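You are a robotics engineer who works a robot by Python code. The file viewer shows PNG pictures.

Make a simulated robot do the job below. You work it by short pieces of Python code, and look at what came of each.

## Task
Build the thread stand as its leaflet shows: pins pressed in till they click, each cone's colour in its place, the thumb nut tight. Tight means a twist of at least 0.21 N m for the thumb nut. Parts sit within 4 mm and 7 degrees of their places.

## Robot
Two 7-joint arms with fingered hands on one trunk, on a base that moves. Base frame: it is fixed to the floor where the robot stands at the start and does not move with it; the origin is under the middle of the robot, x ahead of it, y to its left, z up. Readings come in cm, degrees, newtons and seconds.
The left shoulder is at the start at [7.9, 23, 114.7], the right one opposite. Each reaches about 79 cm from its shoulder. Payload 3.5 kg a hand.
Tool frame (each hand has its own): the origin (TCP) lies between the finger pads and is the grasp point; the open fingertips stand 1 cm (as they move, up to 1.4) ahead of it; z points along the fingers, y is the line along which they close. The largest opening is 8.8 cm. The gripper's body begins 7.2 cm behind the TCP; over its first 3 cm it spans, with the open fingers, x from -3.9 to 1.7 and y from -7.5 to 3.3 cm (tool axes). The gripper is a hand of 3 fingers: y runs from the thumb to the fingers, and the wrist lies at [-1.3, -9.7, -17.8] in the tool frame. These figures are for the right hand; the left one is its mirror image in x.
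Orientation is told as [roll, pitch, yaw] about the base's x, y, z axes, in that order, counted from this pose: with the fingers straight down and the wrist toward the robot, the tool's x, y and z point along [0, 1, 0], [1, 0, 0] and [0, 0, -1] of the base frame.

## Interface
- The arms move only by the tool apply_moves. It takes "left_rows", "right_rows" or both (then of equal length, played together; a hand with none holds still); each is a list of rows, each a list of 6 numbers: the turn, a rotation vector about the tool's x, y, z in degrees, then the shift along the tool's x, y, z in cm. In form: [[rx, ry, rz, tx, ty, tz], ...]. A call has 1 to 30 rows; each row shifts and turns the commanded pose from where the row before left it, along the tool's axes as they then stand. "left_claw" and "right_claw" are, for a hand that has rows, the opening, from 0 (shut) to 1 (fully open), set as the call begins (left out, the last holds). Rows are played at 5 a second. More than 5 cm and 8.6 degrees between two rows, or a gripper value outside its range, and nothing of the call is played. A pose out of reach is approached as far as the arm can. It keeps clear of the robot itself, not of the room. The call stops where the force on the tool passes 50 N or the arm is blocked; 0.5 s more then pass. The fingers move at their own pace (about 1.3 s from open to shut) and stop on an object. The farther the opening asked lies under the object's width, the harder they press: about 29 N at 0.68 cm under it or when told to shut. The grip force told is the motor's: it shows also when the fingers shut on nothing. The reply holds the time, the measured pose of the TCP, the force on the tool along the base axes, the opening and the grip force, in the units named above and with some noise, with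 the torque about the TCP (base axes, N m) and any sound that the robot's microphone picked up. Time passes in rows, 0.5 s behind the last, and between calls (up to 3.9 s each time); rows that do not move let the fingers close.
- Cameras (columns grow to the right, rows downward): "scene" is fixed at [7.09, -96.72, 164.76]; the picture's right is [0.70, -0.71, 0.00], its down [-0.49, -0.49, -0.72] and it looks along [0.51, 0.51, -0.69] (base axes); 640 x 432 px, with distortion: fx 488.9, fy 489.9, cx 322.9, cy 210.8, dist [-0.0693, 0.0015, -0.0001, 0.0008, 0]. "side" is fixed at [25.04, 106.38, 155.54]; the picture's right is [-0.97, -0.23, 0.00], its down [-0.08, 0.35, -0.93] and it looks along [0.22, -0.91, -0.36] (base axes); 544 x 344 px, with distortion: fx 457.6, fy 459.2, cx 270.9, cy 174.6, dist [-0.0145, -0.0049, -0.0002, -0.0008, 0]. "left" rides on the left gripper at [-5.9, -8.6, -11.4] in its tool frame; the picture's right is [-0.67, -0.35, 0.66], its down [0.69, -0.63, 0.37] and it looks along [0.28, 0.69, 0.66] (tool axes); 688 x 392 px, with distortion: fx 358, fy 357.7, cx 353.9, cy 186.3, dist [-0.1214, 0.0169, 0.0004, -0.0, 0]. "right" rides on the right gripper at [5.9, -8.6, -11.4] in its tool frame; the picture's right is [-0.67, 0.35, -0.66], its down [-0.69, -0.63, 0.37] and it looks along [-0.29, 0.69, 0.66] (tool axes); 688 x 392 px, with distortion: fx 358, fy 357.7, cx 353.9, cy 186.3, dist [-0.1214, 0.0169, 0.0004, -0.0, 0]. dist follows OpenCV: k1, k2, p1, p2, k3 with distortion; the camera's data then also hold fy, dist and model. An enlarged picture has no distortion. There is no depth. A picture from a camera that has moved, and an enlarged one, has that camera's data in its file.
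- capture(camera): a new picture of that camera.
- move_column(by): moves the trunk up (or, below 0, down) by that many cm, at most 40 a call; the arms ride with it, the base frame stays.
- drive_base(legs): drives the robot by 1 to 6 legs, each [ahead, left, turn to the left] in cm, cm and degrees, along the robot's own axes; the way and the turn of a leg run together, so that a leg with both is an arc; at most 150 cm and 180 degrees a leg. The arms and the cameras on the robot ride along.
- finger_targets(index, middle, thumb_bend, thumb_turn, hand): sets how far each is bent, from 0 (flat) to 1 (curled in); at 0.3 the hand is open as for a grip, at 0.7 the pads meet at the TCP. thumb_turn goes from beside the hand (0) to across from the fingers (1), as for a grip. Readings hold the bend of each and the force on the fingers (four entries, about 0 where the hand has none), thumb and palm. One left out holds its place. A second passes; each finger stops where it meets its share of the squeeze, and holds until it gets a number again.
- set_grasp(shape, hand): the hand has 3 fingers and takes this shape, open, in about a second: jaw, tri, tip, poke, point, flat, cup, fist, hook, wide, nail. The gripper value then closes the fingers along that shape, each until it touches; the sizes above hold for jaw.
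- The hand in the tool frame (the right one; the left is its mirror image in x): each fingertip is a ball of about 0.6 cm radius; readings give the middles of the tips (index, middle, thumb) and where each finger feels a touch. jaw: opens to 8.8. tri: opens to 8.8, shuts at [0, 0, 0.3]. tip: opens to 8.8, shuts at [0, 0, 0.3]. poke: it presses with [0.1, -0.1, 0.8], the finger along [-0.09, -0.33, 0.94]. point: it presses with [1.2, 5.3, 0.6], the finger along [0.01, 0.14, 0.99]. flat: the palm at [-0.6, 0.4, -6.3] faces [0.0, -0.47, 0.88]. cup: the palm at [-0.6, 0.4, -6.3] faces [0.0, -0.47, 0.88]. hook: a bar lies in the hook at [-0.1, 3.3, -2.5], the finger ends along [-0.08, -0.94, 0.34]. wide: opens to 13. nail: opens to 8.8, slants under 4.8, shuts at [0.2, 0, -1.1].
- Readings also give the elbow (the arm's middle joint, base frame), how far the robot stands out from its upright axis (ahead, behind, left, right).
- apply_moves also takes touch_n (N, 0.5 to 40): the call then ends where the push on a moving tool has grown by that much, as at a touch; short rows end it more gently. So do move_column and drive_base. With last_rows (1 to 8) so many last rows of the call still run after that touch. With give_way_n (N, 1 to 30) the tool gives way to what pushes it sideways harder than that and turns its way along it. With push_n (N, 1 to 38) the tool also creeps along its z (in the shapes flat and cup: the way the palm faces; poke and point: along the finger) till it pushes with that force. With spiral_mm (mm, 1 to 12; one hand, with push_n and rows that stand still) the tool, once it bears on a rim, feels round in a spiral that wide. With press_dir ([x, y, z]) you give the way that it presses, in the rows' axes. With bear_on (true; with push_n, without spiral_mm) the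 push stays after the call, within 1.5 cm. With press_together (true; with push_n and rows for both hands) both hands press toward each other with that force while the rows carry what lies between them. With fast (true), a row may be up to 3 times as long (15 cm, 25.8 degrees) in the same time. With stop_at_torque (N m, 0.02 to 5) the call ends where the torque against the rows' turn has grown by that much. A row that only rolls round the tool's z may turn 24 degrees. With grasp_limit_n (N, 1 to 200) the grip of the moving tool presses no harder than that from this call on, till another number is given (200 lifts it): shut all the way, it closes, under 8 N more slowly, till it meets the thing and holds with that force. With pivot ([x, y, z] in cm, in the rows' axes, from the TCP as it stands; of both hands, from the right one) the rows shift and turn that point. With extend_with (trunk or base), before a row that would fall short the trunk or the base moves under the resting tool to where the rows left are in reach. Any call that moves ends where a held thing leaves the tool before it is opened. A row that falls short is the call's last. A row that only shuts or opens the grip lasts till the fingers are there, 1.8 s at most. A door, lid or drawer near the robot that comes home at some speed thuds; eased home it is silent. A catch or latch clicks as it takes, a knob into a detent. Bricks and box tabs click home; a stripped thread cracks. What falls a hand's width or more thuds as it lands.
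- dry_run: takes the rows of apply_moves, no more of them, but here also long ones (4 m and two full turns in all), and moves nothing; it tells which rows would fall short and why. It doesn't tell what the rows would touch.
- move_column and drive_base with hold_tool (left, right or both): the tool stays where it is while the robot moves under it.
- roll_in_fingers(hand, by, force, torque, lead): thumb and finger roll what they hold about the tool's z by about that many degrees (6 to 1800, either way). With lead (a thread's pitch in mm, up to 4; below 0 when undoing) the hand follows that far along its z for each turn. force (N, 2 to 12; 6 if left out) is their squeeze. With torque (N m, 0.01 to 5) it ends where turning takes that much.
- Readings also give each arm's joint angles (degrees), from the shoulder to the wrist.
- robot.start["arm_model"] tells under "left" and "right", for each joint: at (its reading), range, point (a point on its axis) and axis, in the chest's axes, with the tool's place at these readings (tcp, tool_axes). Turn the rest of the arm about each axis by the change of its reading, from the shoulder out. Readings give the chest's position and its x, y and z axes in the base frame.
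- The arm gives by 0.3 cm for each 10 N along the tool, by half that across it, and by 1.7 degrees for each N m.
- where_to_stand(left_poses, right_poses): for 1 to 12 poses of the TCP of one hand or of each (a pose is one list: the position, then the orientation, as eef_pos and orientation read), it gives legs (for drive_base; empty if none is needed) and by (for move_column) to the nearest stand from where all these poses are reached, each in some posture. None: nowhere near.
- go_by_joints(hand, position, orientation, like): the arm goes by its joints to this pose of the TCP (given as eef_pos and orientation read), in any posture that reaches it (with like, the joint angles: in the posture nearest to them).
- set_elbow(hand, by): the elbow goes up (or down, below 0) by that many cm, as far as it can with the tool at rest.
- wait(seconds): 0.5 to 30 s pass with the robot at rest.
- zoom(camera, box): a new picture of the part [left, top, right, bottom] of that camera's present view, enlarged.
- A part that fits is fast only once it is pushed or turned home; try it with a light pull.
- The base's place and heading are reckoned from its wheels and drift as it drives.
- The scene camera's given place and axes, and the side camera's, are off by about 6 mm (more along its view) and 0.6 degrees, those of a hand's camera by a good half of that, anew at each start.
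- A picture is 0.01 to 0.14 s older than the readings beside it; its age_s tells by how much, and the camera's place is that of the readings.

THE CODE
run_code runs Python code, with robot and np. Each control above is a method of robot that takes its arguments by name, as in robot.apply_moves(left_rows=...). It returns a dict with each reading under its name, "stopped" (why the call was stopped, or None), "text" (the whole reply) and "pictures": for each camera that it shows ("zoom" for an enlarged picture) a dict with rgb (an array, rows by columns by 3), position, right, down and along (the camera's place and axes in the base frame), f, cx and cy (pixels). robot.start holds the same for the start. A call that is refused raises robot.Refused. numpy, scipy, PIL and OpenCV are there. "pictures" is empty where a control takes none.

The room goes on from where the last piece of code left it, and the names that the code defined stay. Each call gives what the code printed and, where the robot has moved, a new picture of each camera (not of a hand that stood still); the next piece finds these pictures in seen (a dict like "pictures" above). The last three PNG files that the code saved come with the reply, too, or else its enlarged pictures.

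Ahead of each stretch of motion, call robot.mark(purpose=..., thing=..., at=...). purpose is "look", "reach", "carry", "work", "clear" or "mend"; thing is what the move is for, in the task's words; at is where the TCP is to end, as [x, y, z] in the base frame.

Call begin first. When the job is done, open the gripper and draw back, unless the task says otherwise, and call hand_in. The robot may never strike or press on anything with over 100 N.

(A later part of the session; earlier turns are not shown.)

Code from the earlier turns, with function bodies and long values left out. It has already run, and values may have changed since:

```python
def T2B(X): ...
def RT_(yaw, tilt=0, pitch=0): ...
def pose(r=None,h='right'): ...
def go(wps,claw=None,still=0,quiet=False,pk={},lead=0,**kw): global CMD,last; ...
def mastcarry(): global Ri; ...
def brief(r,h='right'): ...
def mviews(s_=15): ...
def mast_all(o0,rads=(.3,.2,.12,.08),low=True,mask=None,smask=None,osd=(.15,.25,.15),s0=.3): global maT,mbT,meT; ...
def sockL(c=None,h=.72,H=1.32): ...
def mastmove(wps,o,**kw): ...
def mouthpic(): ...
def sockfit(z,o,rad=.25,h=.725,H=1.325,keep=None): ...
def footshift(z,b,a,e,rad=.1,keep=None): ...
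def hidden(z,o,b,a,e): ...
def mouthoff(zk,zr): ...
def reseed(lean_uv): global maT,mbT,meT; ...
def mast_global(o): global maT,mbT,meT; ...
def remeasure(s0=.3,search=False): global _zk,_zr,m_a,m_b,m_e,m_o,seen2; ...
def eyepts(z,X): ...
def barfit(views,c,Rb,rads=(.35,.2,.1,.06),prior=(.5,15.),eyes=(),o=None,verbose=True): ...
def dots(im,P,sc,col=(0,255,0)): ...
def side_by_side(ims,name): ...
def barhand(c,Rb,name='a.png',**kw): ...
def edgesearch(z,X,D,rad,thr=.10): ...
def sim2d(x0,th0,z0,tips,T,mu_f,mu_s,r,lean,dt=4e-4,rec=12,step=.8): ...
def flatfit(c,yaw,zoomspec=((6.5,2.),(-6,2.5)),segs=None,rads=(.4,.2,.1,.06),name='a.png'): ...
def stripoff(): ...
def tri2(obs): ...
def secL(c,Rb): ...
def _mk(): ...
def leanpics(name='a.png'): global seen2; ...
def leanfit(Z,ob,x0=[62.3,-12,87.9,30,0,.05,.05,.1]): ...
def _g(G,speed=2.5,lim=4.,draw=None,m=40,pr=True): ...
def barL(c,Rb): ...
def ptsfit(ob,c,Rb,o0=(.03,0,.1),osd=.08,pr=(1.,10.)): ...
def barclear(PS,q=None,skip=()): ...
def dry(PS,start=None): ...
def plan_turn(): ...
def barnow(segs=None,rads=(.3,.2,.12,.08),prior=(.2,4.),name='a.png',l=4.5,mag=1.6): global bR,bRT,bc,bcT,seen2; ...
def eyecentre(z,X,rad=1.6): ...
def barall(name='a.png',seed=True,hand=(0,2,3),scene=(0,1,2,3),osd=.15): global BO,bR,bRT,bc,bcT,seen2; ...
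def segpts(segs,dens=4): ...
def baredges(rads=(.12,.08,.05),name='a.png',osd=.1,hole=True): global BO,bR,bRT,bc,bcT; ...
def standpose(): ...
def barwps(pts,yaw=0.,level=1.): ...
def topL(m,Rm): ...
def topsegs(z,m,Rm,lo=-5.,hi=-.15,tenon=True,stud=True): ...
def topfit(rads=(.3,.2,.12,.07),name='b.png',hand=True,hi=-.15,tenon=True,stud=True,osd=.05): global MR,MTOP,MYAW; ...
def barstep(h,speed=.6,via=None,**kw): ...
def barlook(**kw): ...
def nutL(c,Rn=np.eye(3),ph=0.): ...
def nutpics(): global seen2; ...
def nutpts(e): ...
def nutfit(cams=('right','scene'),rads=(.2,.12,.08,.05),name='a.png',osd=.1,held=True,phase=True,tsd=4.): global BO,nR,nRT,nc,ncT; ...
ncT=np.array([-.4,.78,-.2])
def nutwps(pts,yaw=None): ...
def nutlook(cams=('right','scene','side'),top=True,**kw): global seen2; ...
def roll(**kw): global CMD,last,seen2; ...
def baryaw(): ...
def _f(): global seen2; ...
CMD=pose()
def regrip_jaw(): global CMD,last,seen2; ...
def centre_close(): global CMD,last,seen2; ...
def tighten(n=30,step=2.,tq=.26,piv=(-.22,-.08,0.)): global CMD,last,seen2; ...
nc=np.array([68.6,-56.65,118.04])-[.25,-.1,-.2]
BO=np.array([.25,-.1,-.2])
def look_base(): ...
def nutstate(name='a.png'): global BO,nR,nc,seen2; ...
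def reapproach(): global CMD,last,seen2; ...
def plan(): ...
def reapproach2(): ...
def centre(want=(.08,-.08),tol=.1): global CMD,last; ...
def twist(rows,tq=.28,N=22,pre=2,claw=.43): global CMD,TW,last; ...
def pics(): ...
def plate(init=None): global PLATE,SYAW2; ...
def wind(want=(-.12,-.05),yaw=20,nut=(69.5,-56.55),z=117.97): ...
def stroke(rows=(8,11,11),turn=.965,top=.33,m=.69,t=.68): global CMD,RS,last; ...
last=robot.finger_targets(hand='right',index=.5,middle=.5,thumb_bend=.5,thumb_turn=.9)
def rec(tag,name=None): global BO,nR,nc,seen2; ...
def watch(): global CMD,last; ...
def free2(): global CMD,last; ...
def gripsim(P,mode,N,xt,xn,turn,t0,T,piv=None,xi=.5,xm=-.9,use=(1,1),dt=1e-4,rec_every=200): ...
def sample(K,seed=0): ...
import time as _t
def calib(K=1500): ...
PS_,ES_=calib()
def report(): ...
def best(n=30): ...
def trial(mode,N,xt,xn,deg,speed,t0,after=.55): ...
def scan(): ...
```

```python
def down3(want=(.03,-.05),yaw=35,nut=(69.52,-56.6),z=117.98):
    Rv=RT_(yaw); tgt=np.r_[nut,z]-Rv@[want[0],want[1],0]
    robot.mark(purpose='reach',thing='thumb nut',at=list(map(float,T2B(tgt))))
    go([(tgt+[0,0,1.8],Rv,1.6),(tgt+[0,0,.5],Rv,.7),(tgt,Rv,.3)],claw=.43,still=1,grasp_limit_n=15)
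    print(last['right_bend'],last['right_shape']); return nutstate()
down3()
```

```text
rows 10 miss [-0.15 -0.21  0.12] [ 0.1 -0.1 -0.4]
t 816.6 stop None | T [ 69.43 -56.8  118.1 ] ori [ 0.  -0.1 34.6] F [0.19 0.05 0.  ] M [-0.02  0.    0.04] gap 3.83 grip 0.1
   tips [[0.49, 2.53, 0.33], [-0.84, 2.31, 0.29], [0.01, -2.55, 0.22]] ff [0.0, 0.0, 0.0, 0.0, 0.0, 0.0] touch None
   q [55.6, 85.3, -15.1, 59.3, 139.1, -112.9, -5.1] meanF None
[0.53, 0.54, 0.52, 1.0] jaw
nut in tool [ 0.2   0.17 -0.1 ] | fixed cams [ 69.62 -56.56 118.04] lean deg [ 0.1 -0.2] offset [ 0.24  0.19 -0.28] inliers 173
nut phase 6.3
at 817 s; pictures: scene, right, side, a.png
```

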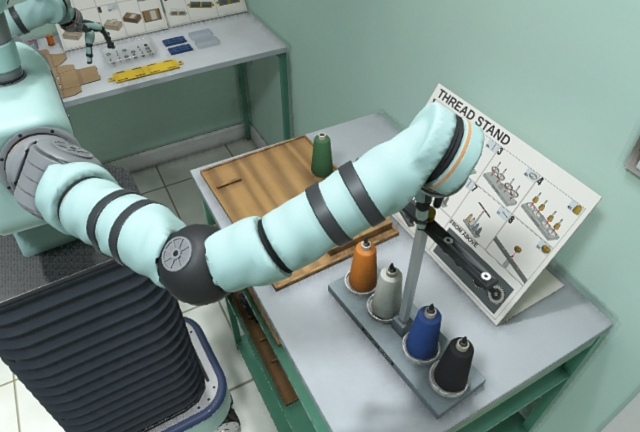

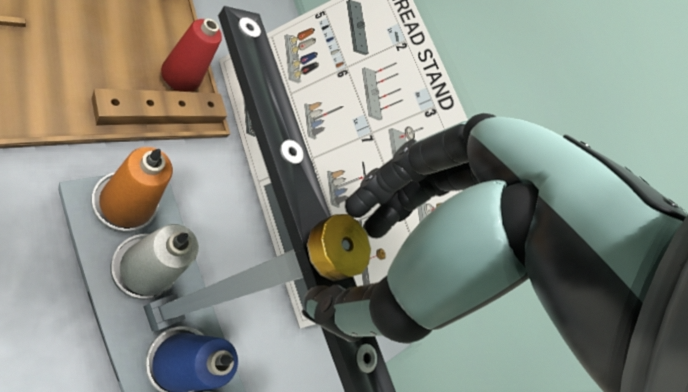

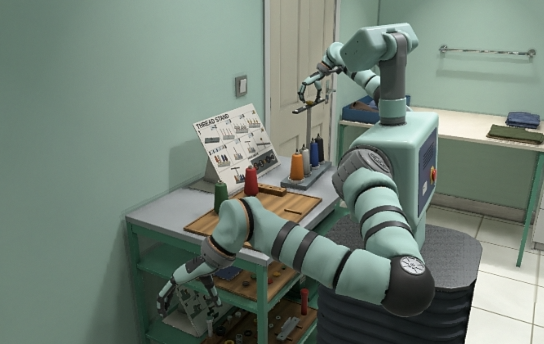

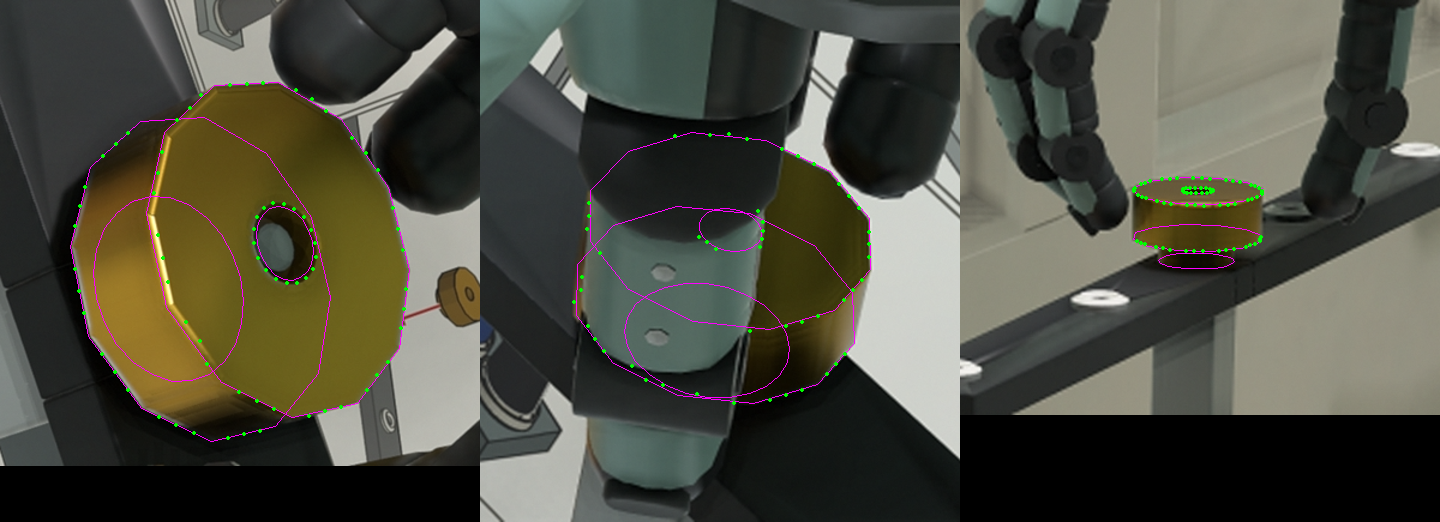

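```python
def twist2(rows,tq=.27,N=15,want=(.03,-.05,-.22),claw=.43):
    global last,CMD,TW
    d=ncT-np.array(want); robot.mark(purpose='work',thing='thumb nut',at=list(map(float,T2B(pose()[0]))))
    TW=robot.apply_moves(right_rows=[[0,0,0]+[float(a) for a in d],[0.]*6]+[[0,0,float(a),0,0,0] for a in rows],right_claw=0.,grasp_limit_n=N,stop_at_torque=tq)
    last=robot.apply_moves(right_rows=[[0.]*6],right_claw=claw)
    brief(TW); brief(last); CMD=pose()
    print([l for l in TW['text'].split('\n') if not l.startswith(('left_','right_','chest','stands','robot x','trunk','clock'))])
    nutstate(); baryaw(); print('z %.3f'%(nc+BO)[2])
twist2([10,16,16,16,14])
```

```text
t 818.4 stop None | T [ 69.58 -56.38 118.02] ori [ -0.4  -0.3 -37.1] F [ 0.96  4.92 -0.7 ] M [-0.02  0.01  0.2 ] gap 1.85 grip 14.9
   tips [[0.51, 1.16, 0.15], [-0.91, 1.74, 0.43], [-0.42, -1.62, 0.19]] ff [7.9, 7.5, 0.0, 0.0, 14.0, 0.0] touch [[0.19, 0.91, 0.15], [-0.88, 1.36, 0.41], [-0.39, -1.18, 0.17]]
   q [53.6, 96.9, -27.5, 89.9, 103.6, -100.5, 78.1] meanF None
t 820.2 stop None | T [ 69.51 -56.57 117.98] ori [ -0.3  -0.3 -37.1] F [-0.43 -0.32 -0.1 ] M [-0.01 -0.03 -0.02] gap 3.85 grip 0.2
   tips [[0.51, 2.61, 0.33], [-0.93, 2.47, 0.33], [-0.13, -2.61, 0.23]] ff [0.1, 0.0, 0.0, 0.1, 0.1, 0.0] touch None
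   q [53.6, 96.8, -27.5, 89.9, 103.6, -100.7, 78.2] meanF [ 0.97  1.5  -0.05]
["right joints allow a turn about the tool's z of: [70.0, -100.0]"]
nut in tool [ 0.23 -0.06 -0.26] | fixed cams [ 69.61 -56.56 118.04] lean deg [ 0.5 -0.5] offset [-0.03 -0.15 -0.1 ] inliers 166
nut phase 5.7
bar yaw 0.18 (stand 3.50) [[69.52, -44.4], [69.57, -61.62], [69.6, -68.76]]
z 118.042
at 820 s; pictures: scene, right, side, a.png
```

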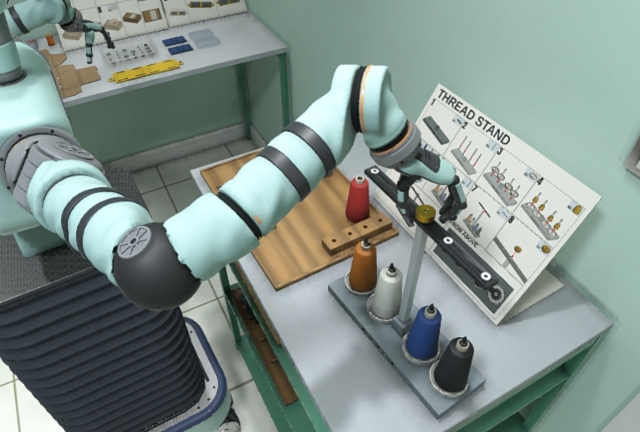

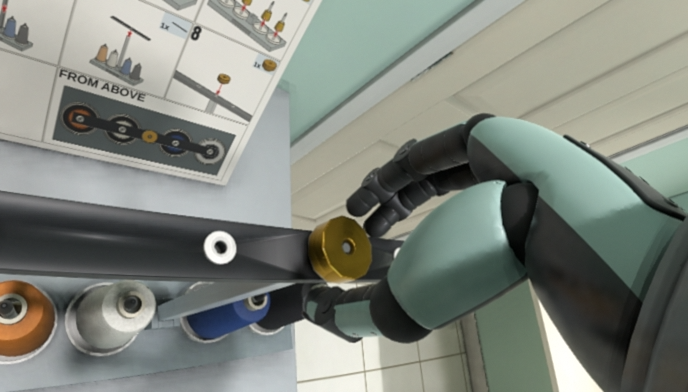

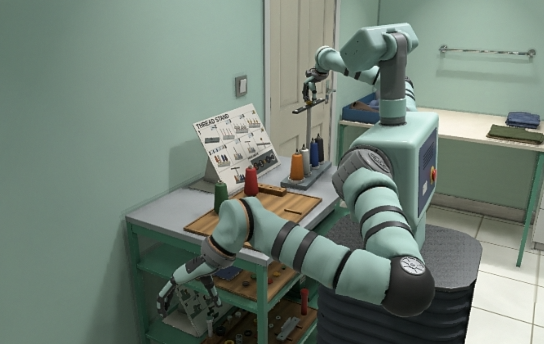

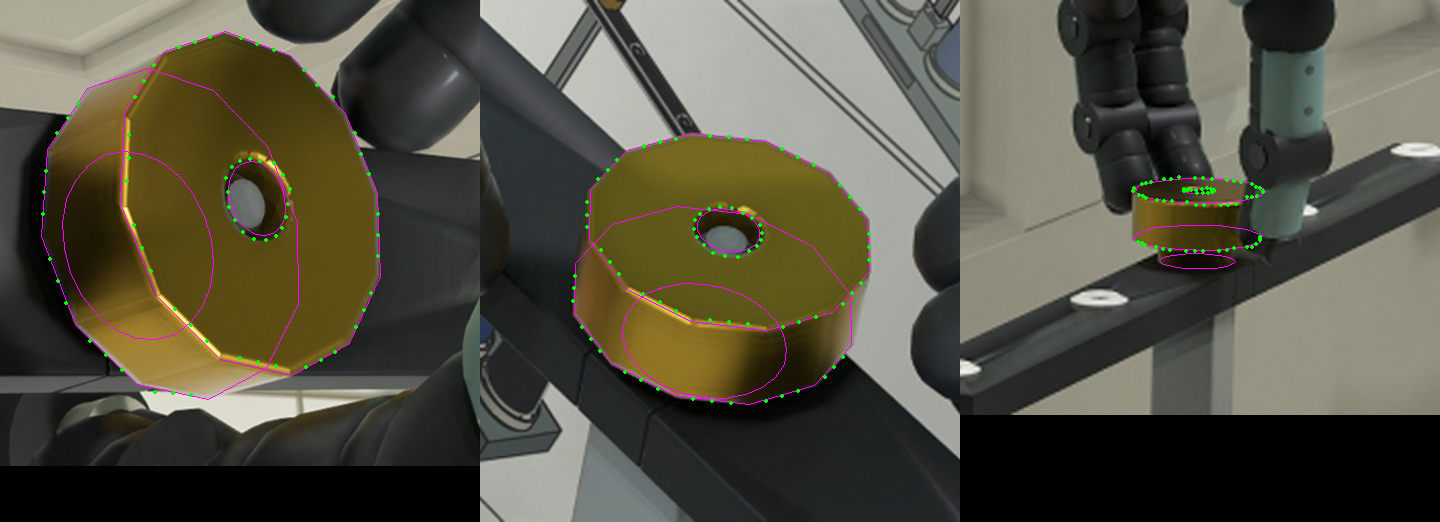

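```python
def gripsim2(P,mode,N,xt,xn,prof,T,piv=None,xi=.5,xm=-.9,use=(1,1),dt=2e-4,rec_every=100,shift=None):
    """prof(t)-> deg/s ; shift(t)-> hand speed along tool x, cm/s"""
    K=len(P['c']); one=np.ones(K)
    x0=np.stack([xi*one,xm*one,xt*one],1); n0=np.stack([xn*one,0*one],1); pv=n0.copy() if piv is None else np.stack([piv*one,0*one],1)
    R0_=P['R0'][:,None]; sg=np.array([1,1,-1.]); use=np.array([use[0],use[1],1.])
    X=x0.copy(); Y=sg*np.sqrt(np.maximum(R0_**2-(X-n0[:,:1])**2,.3))
    if mode=='claw': yy=(Y[:,:2]*use[:2]).max(1); Y[:,0]=yy; Y[:,1]=yy
    Ya=Y.copy(); n=n0.copy(); rest=n0.copy(); V=np.zeros((K,3,2)); vn=np.zeros((K,2)); m=.012; H=[]
    k=np.stack([P['kf'],P['kf'],P['kt']],1); fr=P['fr'][:,None]; b=P['b'][:,None]; w=0.; cc=np.stack([P['c'],P['c'],P['c']*P['ct']],1); mu=P['mu'][:,None]; kc=P['kc'][:,None]; sat=P['sat'][:,None]; ks=P['ks'][:,None]; sv=0.
    for s in range(int(T/dt)):
        t=s*dt; w+=(np.radians(prof(t))-w)*dt/.1
        dx=X-n[:,:1]; dy=Y-n[:,1:]; d=np.hypot(dx,dy); ex,ey=dx/d,dy/d; pen=np.maximum(R0_-d,0)*use
        rvx=V[...,0]-vn[:,:1]; rvy=V[...,1]-vn[:,1:]; fn=np.maximum(kc*pen-(pen>0)*1.5*(rvx*ex+rvy*ey),0)
        tx,ty=-ey,ex; vs=rvx*tx+rvy*ty+w*1.3; ft=np.clip(vs/cc,-mu*fn,mu*fn)
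        Fx=fn*ex-ft*tx; Fy=fn*ey-ft*ty; sp=ks*(Ya-Y); Nn=N*min(1,t/.2)
        if mode=='claw':
            va=np.clip((-(sp[:,:2]*use[:2]).sum(1)-Nn)*.6,-3.3,3.3); Ya[:,0]+=va*dt; Ya[:,1]+=va*dt; Ya[:,2]+=np.clip((Nn-sp[:,2])*.6,-3.3,3.3)*dt
        else:
            sh=np.array([.5,.5,use[:2].sum()/2])*Nn; Ya+=np.clip((-sg*sh-sp)*.6,-3.3,3.3)*dt*use
        lat=np.clip(k*(x0-X),-sat,sat)-b*V[...,0]-fr*np.tanh(V[...,0]/.3)
        V[...,0]+=(Fx+lat)/m*dt; V[...,1]+=(Fy+sp-1.*V[...,1])/m*dt; X+=V[...,0]*dt; Y+=V[...,1]*dt
        r=rest-pv; rest=rest+w*dt*np.stack([r[:,1],-r[:,0]],1)
        if shift: sv+=(shift(t)-sv)*dt/.1; rest[:,0]-=sv*dt
        dn=n-rest; q=np.hypot(*dn.T)+1e-9; fm=(1.5*q+P['km']*np.maximum(q-P['pl'],0))/q
        vn+=(-np.stack([Fx.sum(1),Fy.sum(1)],1)-fm[:,None]*dn-.3*vn)/m*dt; n+=vn*dt
        if s%rec_every==0: H.append(np.c_[ft.sum(1)*.013,n,X,Y,fm*q,np.hypot(fn,ft)])
    return np.array(H)
def rowsprof(rows,t0): 
    return lambda t: rows[int((t-t0)/.2)]*5. if t0<=t<t0+.2*len(rows) else 0.
PB=dict(c=(.03,.25),ct=(.7,2.2),mu=(.4,1.2),kf=(7,40),kt=(7,40),fr=(.8,5),b=(.2,5),sat=(8,40),R0=(1.72,2.),kc=(45,130),km=(6,30),pl=(.15,.5),ks=(10,60),d1=(.7,1.4),d2=(.7,1.4),d4=(.7,1.4),d5=(.7,1.4),d6=(.7,1.4),d7=(.7,1.4))
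def score(P):
    E={}; I={}; dd=lambda k:np.log(P[k])*.45; pr=sum((dd(k)/.09)**2 for k in PB if k[0]=='d'); E['pr']=pr
    h=gripsim2(P,'claw',24,.1,-.1+dd('d1'),lambda t:0,1.,xi=.16,use=(1,0))[-1]; E['e1']=((h[:,1]+.5)/.15)**2+((h[:,9]-5.5)/2)**2
    h=gripsim2(P,'claw',20.5,.05,0.+dd('d2'),lambda t:0,.8)[-1]; E['e2']=((h[:,1]+.12)/.12)**2
    H=gripsim2(P,'claw',21,.02,.17+dd('d4'),rowsprof([7,10,10,10,10],.3),1.55,piv=0.); h=H[-1]; p4=H[:,:,0].max(0)
    E['e4']=((h[:,0]-.11)/.028)**2+((h[:,3]-.99)/.15)**2+((h[:,5]+.58)/.15)**2+((h[:,1]-.1)/.15)**2+((h[:,4]+.9)/.2)**2+(np.maximum(p4-.28,0)/.02)**2
    H=gripsim2(P,'ft',25,.3,-.3+dd('d5'),rowsprof([8,11,11],.95),1.8,xm=-.9,use=(0,1)); a,h=H[30],H[-1]; E['e5']=((a[:,0]-.09)/.03)**2+((h[:,0]-.09)/.03)**2+((h[:,5]-h[:,4]-1.22)/.25)**2
    H=gripsim2(P,'ft',22,1.15,.35+dd('d6'),rowsprof([6,6],1.),1.7,xm=-1.,xi=.55); a,h=H[25],H[-1]; E['e6']=((a[:,0]-.18)/.03)**2+((a[:,5]-a[:,1]-1.05)/.2)**2+(h[:,8]<0)*4
    H=gripsim2(P,'claw',14.5,.02,.15+dd('d7'),rowsprof([10,16,16,16,14],.3),1.55,piv=0.); h=H[-1]; p7=H[:,:,0].max(0)
    E['e7']=((h[:,0]-.21)/.028)**2+((h[:,3]-.51)/.2)**2+((h[:,5]+.42)/.15)**2+((h[:,1]+.6)/.2)**2+((h[:,9]-5)/2)**2+(np.maximum(p7-.27,0)/.02)**2
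    return E,dict(p4=p4,p7=p7)
def cem(K=900,rounds=3,start=None):
    global CEM
    g=np.random.default_rng(1); ks=list(PB); lo=np.log([PB[k][0] for k in ks]); hi=np.log([PB[k][1] for k in ks]); A=start
    for r in range(rounds):
        t=_t.time()
        if A is None: Z=g.uniform(lo,hi,(K,len(ks)))
        else: Z=np.clip(A[g.integers(0,len(A),K)]+g.multivariate_normal(np.zeros(len(ks)),np.cov(A.T)*.4,K),lo,hi); Z[:len(A)]=A
        P={k:np.exp(Z[:,i]) for i,k in enumerate(ks)}; E,I=score(P); tot=np.nan_to_num(sum(E.values()),nan=1e9); o=np.argsort(tot)[:50]; A=Z[o]; CEM=(A,P,E,I,o,tot)
        print(r,'%.0fs'%(_t.time()-t),tot[o][[0,10,49]].round(1))
    for i in o[:6]: print('%.1f'%tot[i],{k:round(float(v[i]),1) for k,v in E.items()},{k:round(float(v[i]),2) for k,v in I.items()},{k:round(float(v[i]),2) for k,v in P.items()})
cem()
```

```text
0 22s [28.5 53.6 71.7]
1 22s [27.6 34.5 44.2]
2 21s [23.4 27.6 32.4]
23.4 {'pr': 1.8, 'e1': 0.7, 'e2': 0.9, 'e4': 3.7, 'e5': 4.0, 'e6': 2.3, 'e7': 10.0} {'p4': 0.18, 'p7': 0.27} {'c': 0.12, 'ct': 1.93, 'mu': 0.88, 'kf': 24.43, 'kt': 11.57, 'fr': 2.15, 'b': 1.48, 'sat': 13.06, 'R0': 1.84, 'kc': 73.39, 'km': 14.53, 'pl': 0.31, 'ks': 34.23, 'd1': 1.15, 'd2': 1.03, 'd4': 0.99, 'd5': 0.84, 'd6': 1.01, 'd7': 0.87}
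24.8 {'pr': 3.6, 'e1': 0.1, 'e2': 0.4, 'e4': 1.1, 'e5': 3.5, 'e6': 3.8, 'e7': 12.4} {'p4': 0.23, 'p7': 0.32} {'c': 0.1, 'ct': 2.04, 'mu': 1.2, 'kf': 21.7, 'kt': 16.59, 'fr': 1.18, 'b': 2.29, 'sat': 13.27, 'R0': 1.84, 'kc': 114.74, 'km': 14.05, 'pl': 0.15, 'ks': 43.9, 'd1': 1.12, 'd2': 0.78, 'd4': 1.09, 'd5': 0.79, 'd6': 1.05, 'd7': 0.95}
25.1 {'pr': 2.5, 'e1': 1.7, 'e2': 1.8, 'e4': 3.8, 'e5': 3.8, 'e6': 2.7, 'e7': 8.7} {'p4': 0.18, 'p7': 0.28} {'c': 0.14, 'ct': 1.52, 'mu': 0.97, 'kf': 30.92, 'kt': 14.0, 'fr': 2.67, 'b': 0.44, 'sat': 22.38, 'R0': 1.8, 'kc': 59.3, 'km': 16.55, 'pl': 0.24, 'ks': 15.18, 'd1': 0.93, 'd2': 1.07, 'd4': 0.92, 'd5': 1.11, 'd6': 1.09, 'd7': 0.78}
25.5 {'pr': 2.4, 'e1': 1.3, 'e2': 1.8, 'e4': 4.3, 'e5': 3.3, 'e6': 1.5, 'e7': 10.9} {'p4': 0.22, 'p7': 0.29} {'c': 0.09, 'ct': 1.95, 'mu': 0.74, 'kf': 26.05, 'kt': 13.31, 'fr': 3.07, 'b': 0.37, 'sat': 28.79, 'R0': 1.81, 'kc': 100.05, 'km': 14.4, 'pl': 0.28, 'ks': 29.13, 'd1': 0.99, 'd2': 1.1, 'd4': 0.99, 'd5': 0.95, 'd6': 1.16, 'd7': 0.78}
26.3 {'pr': 5.8, 'e1': 7.8, 'e2': 0.2, 'e4': 2.9, 'e5': 1.6, 'e6': 1.9, 'e7': 6.2} {'p4': 0.27, 'p7': 0.28} {'c': 0.06, 'ct': 1.82, 'mu': 0.66, 'kf': 40.0, 'kt': 19.59, 'fr': 4.09, 'b': 1.24, 'sat': 24.5, 'R0': 1.72, 'kc': 82.64, 'km': 9.89, 'pl': 0.24, 'ks': 20.01, 'd1': 0.98, 'd2': 0.72, 'd4': 1.08, 'd5': 1.06, 'd6': 0.85, 'd7': 0.74}
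26.3 {'pr': 3.4, 'e1': 0.6, 'e2': 0.7, 'e4': 4.9, 'e5': 4.9, 'e6': 2.8, 'e7': 9.0} {'p4': 0.19, 'p7': 0.29} {'c': 0.12, 'ct': 1.87, 'mu': 0.91, 'kf': 28.56, 'kt': 13.28, 'fr': 2.72, 'b': 0.5, 'sat': 15.2, 'R0': 1.83, 'kc': 85.06, 'km': 17.59, 'pl': 0.19, 'ks': 19.32, 'd1': 1.03, 'd2': 0.98, 'd4': 0.93, 'd5': 1.05, 'd6': 1.31, 'd7': 0.79}
at 820 s; pictures: none, as the robot has not moved
```

```python
cem(K=900,rounds=3,start=CEM[0])
def trial2(N,xn,rows,t0=.3,sh=0.):
    A=CEM[0][:30]; P={k:np.tile(np.exp(A[:,i]),3) for i,k in enumerate(PB)}; err=np.repeat([-.15,0,.15],30); T=t0+.2*len(rows)
    H=gripsim2(P,'claw',N,.02,xn+err,rowsprof(rows,t0),T+.6,piv=xn*.5,shift=(lambda t:sh/(T-t0) if t0<=t<T else 0.) if sh else None)
    tq=H[:,:,0]; pk=np.minimum(tq[:-5],tq[5:]).max(0); ie=int((T+.25)/.02); off=(H[-1,:,8]-H[-1,:,2]>-.6)|(H[-1,:,9]>7)
    print('N',N,'xn',xn,rows,'sh',sh,'| peak',np.percentile(pk,[10,50,90]).round(2),'end',np.percentile(tq[ie],[10,50,90]).round(2),'off %.2f'%off.mean(),'side %.1f'%np.median(H[:,:,9].max(0)),'x end %.2f'%np.median(H[ie,:,1]))
trial2(14.5,.05,[10,16,16,16,14])
for N in (14.5,18,22):
    for xn in (.05,.3):
        trial2(N,xn,[14,23,23,23])
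trial2(18,.2,[14,23,23,23],sh=-.4)
```

```text
0 21s [19.3 21.7 25.9]
1 21s [16.4 18.5 20.4]
2 21s [15.7 16.7 17.9]
15.7 {'pr': 1.3, 'e1': 1.5, 'e2': 0.1, 'e4': 0.6, 'e5': 3.4, 'e6': 1.6, 'e7': 7.2} {'p4': 0.19, 'p7': 0.29} {'c': 0.13, 'ct': 1.61, 'mu': 1.08, 'kf': 22.08, 'kt': 16.73, 'fr': 1.33, 'b': 0.73, 'sat': 16.42, 'R0': 1.81, 'kc': 109.67, 'km': 11.48, 'pl': 0.21, 'ks': 23.21, 'd1': 1.04, 'd2': 0.91, 'd4': 0.99, 'd5': 1.03, 'd6': 1.12, 'd7': 0.85}
15.9 {'pr': 1.2, 'e1': 0.2, 'e2': 0.3, 'e4': 2.5, 'e5': 3.8, 'e6': 2.0, 'e7': 5.9} {'p4': 0.19, 'p7': 0.29} {'c': 0.12, 'ct': 1.97, 'mu': 1.05, 'kf': 23.87, 'kt': 13.96, 'fr': 1.33, 'b': 0.72, 'sat': 20.6, 'R0': 1.88, 'kc': 82.51, 'km': 12.85, 'pl': 0.2, 'ks': 30.47, 'd1': 1.15, 'd2': 0.96, 'd4': 0.96, 'd5': 0.97, 'd6': 1.11, 'd7': 0.89}
16.4 {'pr': 2.4, 'e1': 0.4, 'e2': 0.0, 'e4': 1.4, 'e5': 3.4, 'e6': 2.8, 'e7': 5.9} {'p4': 0.19, 'p7': 0.3} {'c': 0.14, 'ct': 1.5, 'mu': 1.2, 'kf': 26.67, 'kt': 14.99, 'fr': 0.99, 'b': 1.21, 'sat': 39.47, 'R0': 1.92, 'kc': 100.68, 'km': 13.65, 'pl': 0.18, 'ks': 25.05, 'd1': 1.06, 'd2': 0.88, 'd4': 0.99, 'd5': 1.03, 'd6': 1.05, 'd7': 0.76}
16.4 {'pr': 4.4, 'e1': 1.0, 'e2': 0.0, 'e4': 0.8, 'e5': 1.9, 'e6': 2.2, 'e7': 6.1} {'p4': 0.23, 'p7': 0.29} {'c': 0.07, 'ct': 2.0, 'mu': 0.63, 'kf': 31.35, 'kt': 18.87, 'fr': 2.88, 'b': 1.49, 'sat': 38.07, 'R0': 1.73, 'kc': 112.31, 'km': 17.17, 'pl': 0.2, 'ks': 20.41, 'd1': 0.89, 'd2': 0.8, 'd4': 1.05, 'd5': 1.16, 'd6': 0.87, 'd7': 0.77}
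16.4 {'pr': 1.0, 'e1': 1.2, 'e2': 0.3, 'e4': 2.9, 'e5': 2.9, 'e6': 1.3, 'e7': 6.8} {'p4': 0.18, 'p7': 0.3} {'c': 0.11, 'ct': 2.05, 'mu': 0.87, 'kf': 27.73, 'kt': 15.81, 'fr': 2.22, 'b': 0.68, 'sat': 26.48, 'R0': 1.77, 'kc': 55.18, 'km': 17.03, 'pl': 0.27, 'ks': 19.52, 'd1': 0.96, 'd2': 0.94, 'd4': 1.03, 'd5': 1.05, 'd6': 1.0, 'd7': 0.84}
16.4 {'pr': 2.2, 'e1': 0.9, 'e2': 0.0, 'e4': 1.2, 'e5': 2.4, 'e6': 1.8, 'e7': 7.9} {'p4': 0.2, 'p7': 0.31} {'c': 0.12, 'ct': 1.76, 'mu': 0.93, 'kf': 24.74, 'kt': 16.63, 'fr': 1.28, 'b': 1.71, 'sat': 28.06, 'R0': 1.8, 'kc': 72.99, 'km': 19.91, 'pl': 0.36, 'ks': 23.56, 'd1': 1.06, 'd2': 0.86, 'd4': 1.02, 'd5': 1.15, 'd6': 0.9, 'd7': 0.84}
N 14.5 xn 0.05 [10, 16, 16, 16, 14] sh 0.0 | peak [0.26 0.28 0.3 ] end [0.16 0.17 0.18] off 0.19 side 4.4 x end -0.49
N 14.5 xn 0.05 [14, 23, 23, 23] sh 0.0 | peak [0.3  0.35 0.38] end [0.18 0.22 0.24] off 0.26 side 5.3 x end -0.54
N 14.5 xn 0.3 [14, 23, 23, 23] sh 0.0 | peak [0.17 0.27 0.37] end [-0.02  0.16  0.24] off 0.47 side 4.2 x end 0.19
N 18 xn 0.05 [14, 23, 23, 23] sh 0.0 | peak [0.29 0.35 0.37] end [0.17 0.22 0.23] off 0.43 side 5.2 x end -0.53
N 18 xn 0.3 [14, 23, 23, 23] sh 0.0 | peak [0.12 0.23 0.36] end [-0.03  0.05  0.23] off 0.67 side 10.4 x end 0.14
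N 22 xn 0.05 [14, 23, 23, 23] sh 0.0 | peak [0.27 0.33 0.36] end [0.06 0.2  0.22] off 0.66 side 7.2 x end -0.50
N 22 xn 0.3 [14, 23, 23, 23] sh 0.0 | peak [0.08 0.18 0.33] end [0.01 0.04 0.2 ] off 0.79 side 19.2 x end -0.06
N 18 xn 0.2 [14, 23, 23, 23] sh -0.4 | peak [0.18 0.31 0.38] end [-0.02  0.19  0.25] off 0.59 side 8.3 x end 0.03
at 820 s; pictures: none, as the robot has not moved
```

```python
def wind2(want=(.03,-.05),yaw=38,nut=(69.5,-56.6),z=117.97):
    Rv=RT_(yaw); tgt=np.r_[nut,z]-Rv@[want[0],want[1],0]
    robot.mark(purpose='reach',thing='thumb nut',at=list(map(float,T2B(tgt))))
    go([(tgt,Rv,4.2)]); return nutstate(name='b.png')
wind2()
if np.abs(ncT-[.03,-.05,-.22]).max()<.3: twist2([14,23,23,23])
```

```text
rows 13 miss [ 0.07  0.08 -0.02] [0.4 0.  0.1]
t 823.2 stop None | T [ 69.63 -56.51 117.95] ori [ 0.3 -0.2 38.1] F [0.64 0.69 0.3 ] M [-0.01 -0.   -0.01] gap 3.87 grip 0.0
   tips [[0.51, 2.61, 0.33], [-0.93, 2.47, 0.33], [0.0, -2.64, 0.21]] ff [0.0, 0.0, 0.0, 0.0, 0.0, 0.0] touch None
   q [57.9, 84.4, -17.1, 57.0, 141.3, -115.1, -7.6] meanF None
nut in tool [ 0.07 -0.09 -0.31] | fixed cams [ 69.64 -56.53 118.04] lean deg [ 0.1 -0.2] offset [ 0.04  0.14 -0.2 ] inliers 166
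nut phase 6.3
t 824.9 stop None | T [ 69.59 -56.49 118.11] ori [  0.4   0.1 -44.6] F [ 1.81  0.59 -1.  ] M [ 0.01 -0.02  0.18] gap 1.96 grip 14.8
   tips [[0.69, 1.45, 0.24], [-0.91, 1.68, 0.33], [-0.43, -1.77, 0.22]] ff [10.4, 8.7, 0.1, 0.0, 13.5, 0.1] touch [[0.33, 1.25, 0.27], [-0.84, 1.33, 0.39], [-0.27, -1.35, 0.21]]
   q [58.3, 95.6, -31.6, 89.9, 103.3, -106.5, 88.7] meanF None
t 826.3 stop None | T [ 69.56 -56.45 118.15] ori [  0.3   0.1 -45.1] F [ 0.1  -0.39  0.  ] M [ 0.01 -0.01  0.05] gap 3.73 grip 0.1
   tips [[0.52, 2.44, 0.31], [-1.05, 2.49, 0.39], [-0.07, -2.62, 0.17]] ff [0.1, 0.0, 0.0, 0.0, 0.0, 0.0] touch None
   q [58.6, 95.3, -31.8, 89.8, 103.3, -107.2, 89.2] meanF [ 0.48  0.13 -0.63]
["right joints allow a turn about the tool's z of: [60.0, -110.0]"]
nut in tool [ 0.15 -0.07 -0.18] | fixed cams [ 69.61 -56.55 118.05] lean deg [ 0.8 -1.1] offset [ 0.14 -0.12 -0.27] inliers 164
nut phase 5.1
bar yaw -0.19 (stand 3.50) [[69.61, -44.39], [69.55, -61.6], [69.54, -68.74]]
z 118.049
at 826 s; pictures: scene, right, side, b.png, a.png
```

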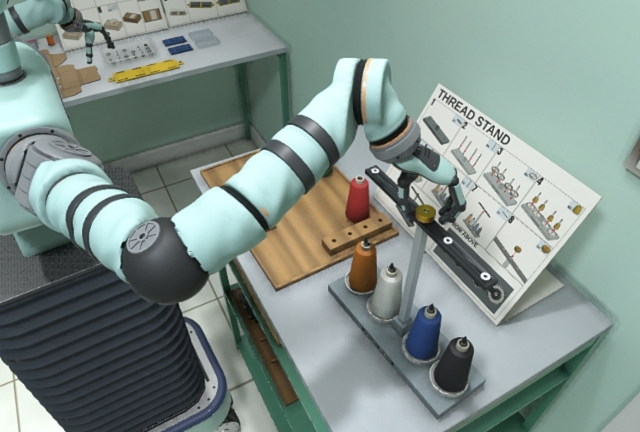

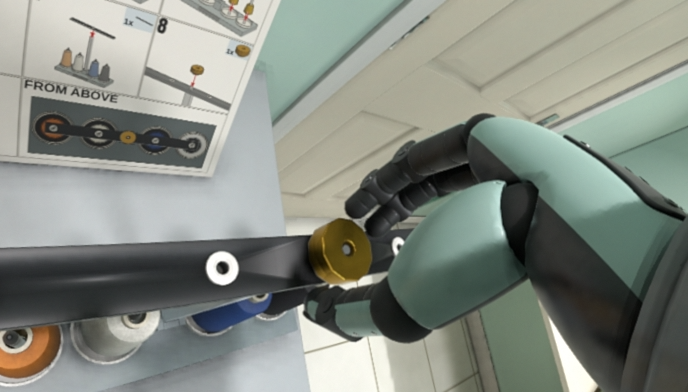

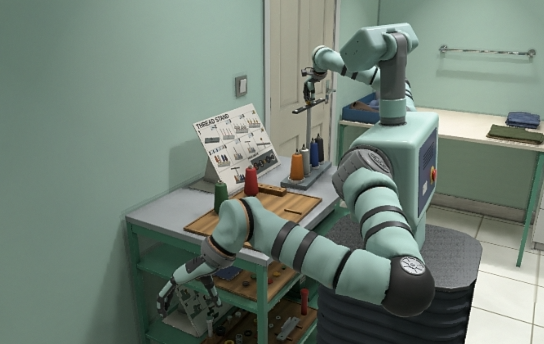

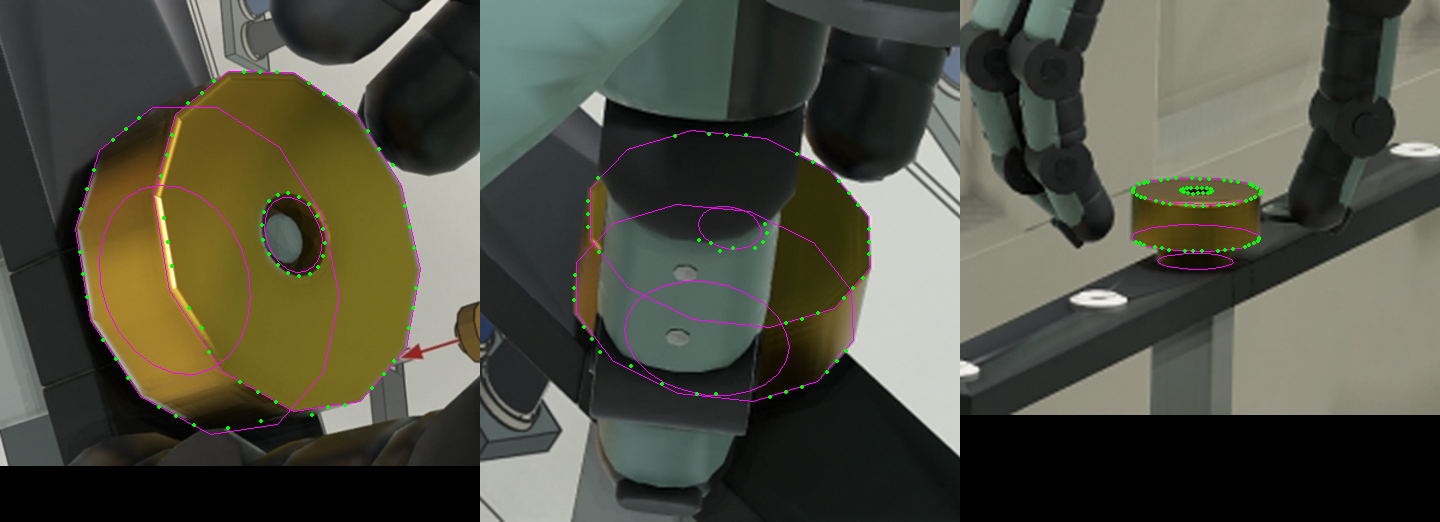

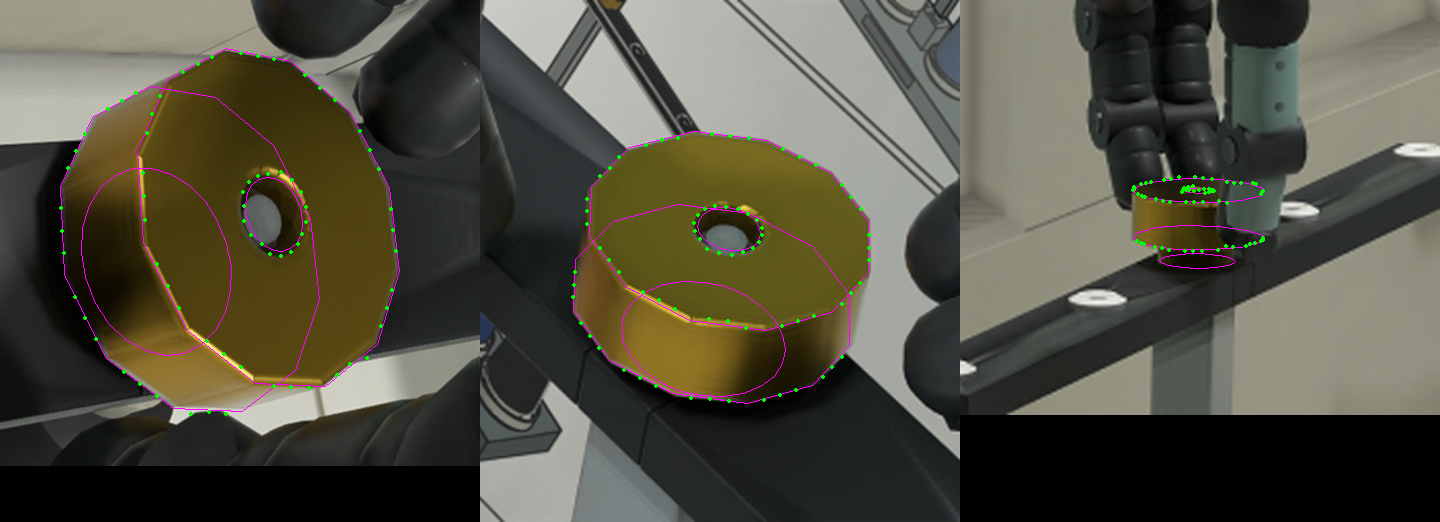

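```python
PB['dl']=(.03,.45)
def score(P):
    E={}; dd=lambda k:np.log(P[k])*.45; E['pr']=sum((dd(k)/.09)**2 for k in PB if k[0]=='d' and k!='dl')
    h=gripsim2(P,'claw',24,.1,-.1+dd('d1'),lambda t:0,1.,xi=.16,use=(1,0))[-1]; E['e1']=((h[:,1]+.5)/.15)**2+((h[:,9]-5.5)/2)**2
    H=gripsim2(P,'claw',21,.02,.17+dd('d4'),rowsprof([7,10,10,10,10],T0S),1.25+T0S,piv=0.); h=H[-1]; p4=H[:int((T0S+.8)/.02),:,0].max(0)
    E['e4']=((h[:,0]-.11)/.028)**2+((h[:,3]-.99)/.15)**2+((h[:,5]+.58)/.15)**2+((h[:,1]-.1)/.15)**2+((h[:,4]+.9)/.2)**2+(np.maximum(p4-.28,0)/.02)**2
    H=gripsim2(P,'ft',25,.3,-.3+dd('d5'),rowsprof([8,11,11],.95),1.8,xm=-.9,use=(0,1)); a,h=H[30],H[-1]; E['e5']=((a[:,0]-.09)/.03)**2+((h[:,0]-.09)/.03)**2+((h[:,5]-h[:,4]-1.22)/.25)**2
    H=gripsim2(P,'ft',22,1.15,.35+dd('d6'),rowsprof([6,6],1.),1.7,xm=-1.,xi=.55); a,h=H[25],H[-1]; E['e6']=((a[:,0]-.18)/.03)**2+((a[:,5]-a[:,1]-1.05)/.2)**2+(h[:,8]<0)*4
    H=gripsim2(P,'claw',14.,.02,.05+dd('d7'),rowsprof([10,16,16,16,14],T0S),1.25+T0S,piv=0.); h=H[-1]; p7=H[:int((T0S+.85)/.02),:,0].max(0); q7=H[:,:,0].max(0)
    E['e7']=((h[:,0]-.21)/.028)**2+((h[:,3]-.51)/.25)**2+((h[:,5]+.42)/.15)**2+((h[:,1]+.75)/.2)**2+((h[:,9]-5)/2)**2+(np.maximum(p7-.27,0)/.02)**2
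    H=gripsim2(P,'claw',14.,.02,.07+dd('d2'),rowsprof([14,23,23,23],T0S),1.05+T0S,piv=0.); h=H[-1]; p8=H[:int((T0S+.65)/.02),:,0].max(0); q8=H[:,:,0].max(0)
    E['e8']=((h[:,0]-.18)/.028)**2+((h[:,3]-.69)/.2)**2+((h[:,5]+.43)/.15)**2+((h[:,1]+.34)/.15)**2+((h[:,9]-1.9)/1.5)**2+(np.maximum(p8-.27,0)/.02)**2
    return E,dict(p4=p4,p7=p7,q7=q7,p8=p8,q8=q8)
del PB['dl']
RES={}
for T0S in (.15,-.15):
    print('T0',T0S); cem(K=700,rounds=4); RES[T0S]=CEM
```

```text
T0 0.15
0 18s [48.4 68.8 97.9]
1 18s [33.2 49.7 63.6]
2 18s [30.8 36.6 45. ]
3 18s [26.  30.9 35.8]
26.0 {'pr': 4.1, 'e1': 0.7, 'e4': 5.2, 'e5': 2.6, 'e6': 3.0, 'e7': 8.4, 'e8': 2.1} {'p4': 0.18, 'p7': 0.28, 'q7': 0.28, 'p8': 0.29, 'q8': 0.29} {'c': 0.15, 'ct': 1.5, 'mu': 0.73, 'kf': 31.67, 'kt': 18.96, 'fr': 0.95, 'b': 0.8, 'sat': 17.4, 'R0': 1.84, 'kc': 127.03, 'km': 14.12, 'pl': 0.25, 'ks': 29.19, 'd1': 1.17, 'd2': 0.95, 'd4': 0.93, 'd5': 1.39, 'd6': 1.13, 'd7': 1.09}
26.2 {'pr': 5.1, 'e1': 1.5, 'e4': 3.0, 'e5': 2.8, 'e6': 1.1, 'e7': 7.5, 'e8': 5.3} {'p4': 0.2, 'p7': 0.28, 'q7': 0.28, 'p8': 0.29, 'q8': 0.29} {'c': 0.09, 'ct': 2.2, 'mu': 0.91, 'kf': 20.85, 'kt': 13.75, 'fr': 2.32, 'b': 0.79, 'sat': 10.72, 'R0': 1.76, 'kc': 107.53, 'km': 20.92, 'pl': 0.17, 'ks': 47.55, 'd1': 0.95, 'd2': 0.79, 'd4': 1.0, 'd5': 0.72, 'd6': 1.09, 'd7': 0.86}
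26.6 {'pr': 4.6, 'e1': 0.1, 'e4': 2.3, 'e5': 3.8, 'e6': 3.7, 'e7': 8.2, 'e8': 4.0} {'p4': 0.17, 'p7': 0.27, 'q7': 0.27, 'p8': 0.29, 'q8': 0.29} {'c': 0.12, 'ct': 1.87, 'mu': 0.83, 'kf': 26.48, 'kt': 13.35, 'fr': 1.75, 'b': 1.95, 'sat': 40.0, 'R0': 1.85, 'kc': 82.13, 'km': 23.22, 'pl': 0.23, 'ks': 39.94, 'd1': 1.23, 'd2': 0.92, 'd4': 1.05, 'd5': 0.76, 'd6': 0.94, 'd7': 0.8}
29.2 {'pr': 4.3, 'e1': 0.8, 'e4': 2.1, 'e5': 2.5, 'e6': 1.8, 'e7': 9.9, 'e8': 7.7} {'p4': 0.19, 'p7': 0.27, 'q7': 0.27, 'p8': 0.28, 'q8': 0.28} {'c': 0.09, 'ct': 2.13, 'mu': 0.88, 'kf': 17.14, 'kt': 14.98, 'fr': 2.13, 'b': 0.6, 'sat': 25.39, 'R0': 1.9, 'kc': 73.48, 'km': 29.83, 'pl': 0.18, 'ks': 51.18, 'd1': 0.98, 'd2': 0.86, 'd4': 1.03, 'd5': 0.7, 'd6': 1.14, 'd7': 0.93}
29.6 {'pr': 6.4, 'e1': 2.4, 'e4': 1.0, 'e5': 3.2, 'e6': 5.0, 'e7': 8.0, 'e8': 3.5} {'p4': 0.19, 'p7': 0.28, 'q7': 0.28, 'p8': 0.3, 'q8': 0.3} {'c': 0.11, 'ct': 1.83, 'mu': 0.75, 'kf': 27.68, 'kt': 20.79, 'fr': 1.31, 'b': 2.59, 'sat': 40.0, 'R0': 1.82, 'kc': 83.9, 'km': 22.22, 'pl': 0.26, 'ks': 36.94, 'd1': 1.27, 'd2': 0.83, 'd4': 1.05, 'd5': 0.75, 'd6': 0.82, 'd7': 0.82}
30.2 {'pr': 4.5, 'e1': 2.8, 'e4': 1.3, 'e5': 3.5, 'e6': 4.0, 'e7': 8.3, 'e8': 5.7} {'p4': 0.18, 'p7': 0.26, 'q7': 0.26, 'p8': 0.28, 'q8': 0.28} {'c': 0.12, 'ct': 1.91, 'mu': 0.88, 'kf': 22.1, 'kt': 15.31, 'fr': 1.7, 'b': 0.56, 'sat': 39.1, 'R0': 1.75, 'kc': 106.4, 'km': 30.0, 'pl': 0.26, 'ks': 47.45, 'd1': 1.4, 'd2': 0.99, 'd4': 0.98, 'd5': 0.91, 'd6': 0.8, 'd7': 0.92}
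T0 -0.15
0 16s [46.3 56.4 77.6]
1 16s [26.2 38.  48.5]
2 16s [26.2 30.3 36.7]
3 16s [19.  25.1 29.5]
19.0 {'pr': 4.6, 'e1': 1.3, 'e4': 0.3, 'e5': 1.5, 'e6': 1.4, 'e7': 6.0, 'e8': 3.9} {'p4': 0.14, 'p7': 0.26, 'q7': 0.27, 'p8': 0.28, 'q8': 0.31} {'c': 0.14, 'ct': 1.54, 'mu': 0.76, 'kf': 21.46, 'kt': 16.82, 'fr': 0.87, 'b': 0.83, 'sat': 20.38, 'R0': 1.83, 'kc': 93.78, 'km': 10.42, 'pl': 0.23, 'ks': 23.01, 'd1': 1.21, 'd2': 0.88, 'd4': 0.96, 'd5': 1.36, 'd6': 1.07, 'd7': 0.84}
20.8 {'pr': 2.9, 'e1': 0.5, 'e4': 0.3, 'e5': 2.7, 'e6': 1.5, 'e7': 7.9, 'e8': 5.0} {'p4': 0.16, 'p7': 0.27, 'q7': 0.27, 'p8': 0.3, 'q8': 0.31} {'c': 0.12, 'ct': 1.66, 'mu': 0.88, 'kf': 20.69, 'kt': 16.99, 'fr': 1.55, 'b': 0.36, 'sat': 33.5, 'R0': 1.87, 'kc': 74.96, 'km': 19.59, 'pl': 0.27, 'ks': 42.75, 'd1': 1.23, 'd2': 0.85, 'd4': 1.01, 'd5': 0.86, 'd6': 1.09, 'd7': 0.88}
22.2 {'pr': 3.4, 'e1': 3.1, 'e4': 0.7, 'e5': 1.3, 'e6': 1.5, 'e7': 9.6, 'e8': 2.7} {'p4': 0.18, 'p7': 0.27, 'q7': 0.27, 'p8': 0.27, 'q8': 0.28} {'c': 0.13, 'ct': 0.87, 'mu': 0.71, 'kf': 25.15, 'kt': 17.43, 'fr': 1.21, 'b': 2.84, 'sat': 11.55, 'R0': 1.74, 'kc': 130.0, 'km': 6.47, 'pl': 0.16, 'ks': 13.95, 'd1': 0.81, 'd2': 1.04, 'd4': 0.87, 'd5': 0.94, 'd6': 0.88, 'd7': 0.8}
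23.3 {'pr': 4.6, 'e1': 1.8, 'e4': 0.8, 'e5': 2.5, 'e6': 1.3, 'e7': 8.3, 'e8': 4.1} {'p4': 0.16, 'p7': 0.26, 'q7': 0.26, 'p8': 0.27, 'q8': 0.27} {'c': 0.11, 'ct': 1.71, 'mu': 0.8, 'kf': 21.87, 'kt': 16.63, 'fr': 1.49, 'b': 0.62, 'sat': 17.17, 'R0': 1.79, 'kc': 111.84, 'km': 18.72, 'pl': 0.22, 'ks': 47.91, 'd1': 1.28, 'd2': 0.8, 'd4': 0.97, 'd5': 1.09, 'd6': 1.05, 'd7': 0.78}
23.7 {'pr': 5.0, 'e1': 0.2, 'e4': 0.2, 'e5': 3.1, 'e6': 2.5, 'e7': 8.0, 'e8': 4.7} {'p4': 0.15, 'p7': 0.26, 'q7': 0.26, 'p8': 0.29, 'q8': 0.31} {'c': 0.12, 'ct': 2.2, 'mu': 0.91, 'kf': 20.17, 'kt': 18.14, 'fr': 1.14, 'b': 0.2, 'sat': 40.0, 'R0': 1.88, 'kc': 65.59, 'km': 29.04, 'pl': 0.36, 'ks': 38.29, 'd1': 1.27, 'd2': 0.88, 'd4': 1.1, 'd5': 0.75, 'd6': 1.17, 'd7': 0.92}
24.4 {'pr': 4.1, 'e1': 0.2, 'e4': 1.8, 'e5': 3.9, 'e6': 2.5, 'e7': 10.2, 'e8': 1.6} {'p4': 0.13, 'p7': 0.25, 'q7': 0.25, 'p8': 0.28, 'q8': 0.29} {'c': 0.13, 'ct': 2.2, 'mu': 1.04, 'kf': 19.41, 'kt': 14.6, 'fr': 1.7, 'b': 0.23, 'sat': 40.0, 'R0': 1.87, 'kc': 60.53, 'km': 19.09, 'pl': 0.28, 'ks': 55.59, 'd1': 1.32, 'd2': 0.93, 'd4': 1.14, 'd5': 0.79, 'd6': 1.12, 'd7': 0.99}
at 826 s; pictures: none, as the robot has not moved
```

```python
def trial3(N,xn,rows,t0,thr=.25):
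    A=np.vstack([RES[.15][0][:10],RES[-.15][0][:14]]); out=[]
    P={k:np.tile(np.exp(A[:,i]),6) for i,k in enumerate(PB)}; n=len(A); err=np.tile(np.repeat([-.12,0,.12],n),2); cou=np.arange(6*n)>=3*n
    P['c'][cou]=.025; P['ct'][cou]=1.; P['mu'][cou]=.5; T=t0+.2*len(rows)
    H=gripsim2(P,'claw',N,.02,xn+err,rowsprof(rows,t0),T+.6,piv=0.); tq=H[:int((T-.15)/.02),:,0]; pk=np.minimum(tq[:-5],tq[5:]).max(0); off=(H[-1,:,8]-H[-1,:,2]>-.6)|(H[-1,:,9]>8)
    for nm,m in (('creep',~cou),('low mu',cou)): out.append('%s peak %s trips %.2f off %.2f'%(nm,np.percentile(pk[m],[10,50,90]).round(2),(pk[m]>thr).mean(),off[m].mean()))
    print('N',N,'xn',xn,rows,'t0',t0,'|',' | '.join(out))
for N in (16,19,22,25):
    for xn in (-.25,-.1,.05): trial3(N,xn,[14,23,23,23,14],.25)
```

```text
N 16 xn -0.25 [14, 23, 23, 23, 14] t0 0.25 | creep peak [0.24 0.29 0.33] trips 0.85 off 0.89 | low mu peak [0.16 0.2  0.21] trips 0.00 off 0.82
N 16 xn -0.1 [14, 23, 23, 23, 14] t0 0.25 | creep peak [0.27 0.32 0.34] trips 0.99 off 0.56 | low mu peak [0.18 0.2  0.21] trips 0.00 off 0.89
N 16 xn 0.05 [14, 23, 23, 23, 14] t0 0.25 | creep peak [0.29 0.32 0.34] trips 0.99 off 0.19 | low mu peak [0.17 0.18 0.2 ] trips 0.00 off 1.00
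N 19 xn -0.25 [14, 23, 23, 23, 14] t0 0.25 | creep peak [0.24 0.3  0.35] trips 0.83 off 0.96 | low mu peak [0.18 0.22 0.26] trips 0.14 off 0.92
N 19 xn -0.1 [14, 23, 23, 23, 14] t0 0.25 | creep peak [0.28 0.33 0.37] trips 1.00 off 0.68 | low mu peak [0.2  0.22 0.25] trips 0.14 off 0.96
N 19 xn 0.05 [14, 23, 23, 23, 14] t0 0.25 | creep peak [0.29 0.33 0.37] trips 0.99 off 0.49 | low mu peak [0.18 0.2  0.23] trips 0.03 off 1.00
N 22 xn -0.25 [14, 23, 23, 23, 14] t0 0.25 | creep peak [0.24 0.3  0.34] trips 0.82 off 0.99 | low mu peak [0.21 0.24 0.29] trips 0.43 off 0.97
N 22 xn -0.1 [14, 23, 23, 23, 14] t0 0.25 | creep peak [0.29 0.33 0.37] trips 1.00 off 0.74 | low mu peak [0.2  0.24 0.29] trips 0.40 off 1.00
N 22 xn 0.05 [14, 23, 23, 23, 14] t0 0.25 | creep peak [0.28 0.33 0.37] trips 0.94 off 0.68 | low mu peak [0.16 0.21 0.26] trips 0.14 off 1.00
N 25 xn -0.25 [14, 23, 23, 23, 14] t0 0.25 | creep peak [0.23 0.29 0.35] trips 0.85 off 0.97 | low mu peak [0.23 0.28 0.32] trips 0.71 off 0.99
N 25 xn -0.1 [14, 23, 23, 23, 14] t0 0.25 | creep peak [0.28 0.33 0.37] trips 1.00 off 0.76 | low mu peak [0.17 0.24 0.3 ] trips 0.44 off 1.00
N 25 xn 0.05 [14, 23, 23, 23, 14] t0 0.25 | creep peak [0.23 0.32 0.36] trips 0.85 off 0.85 | low mu peak [0.12 0.2  0.26] trips 0.14 off 1.00
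at 826 s; pictures: none, as the robot has not moved
```

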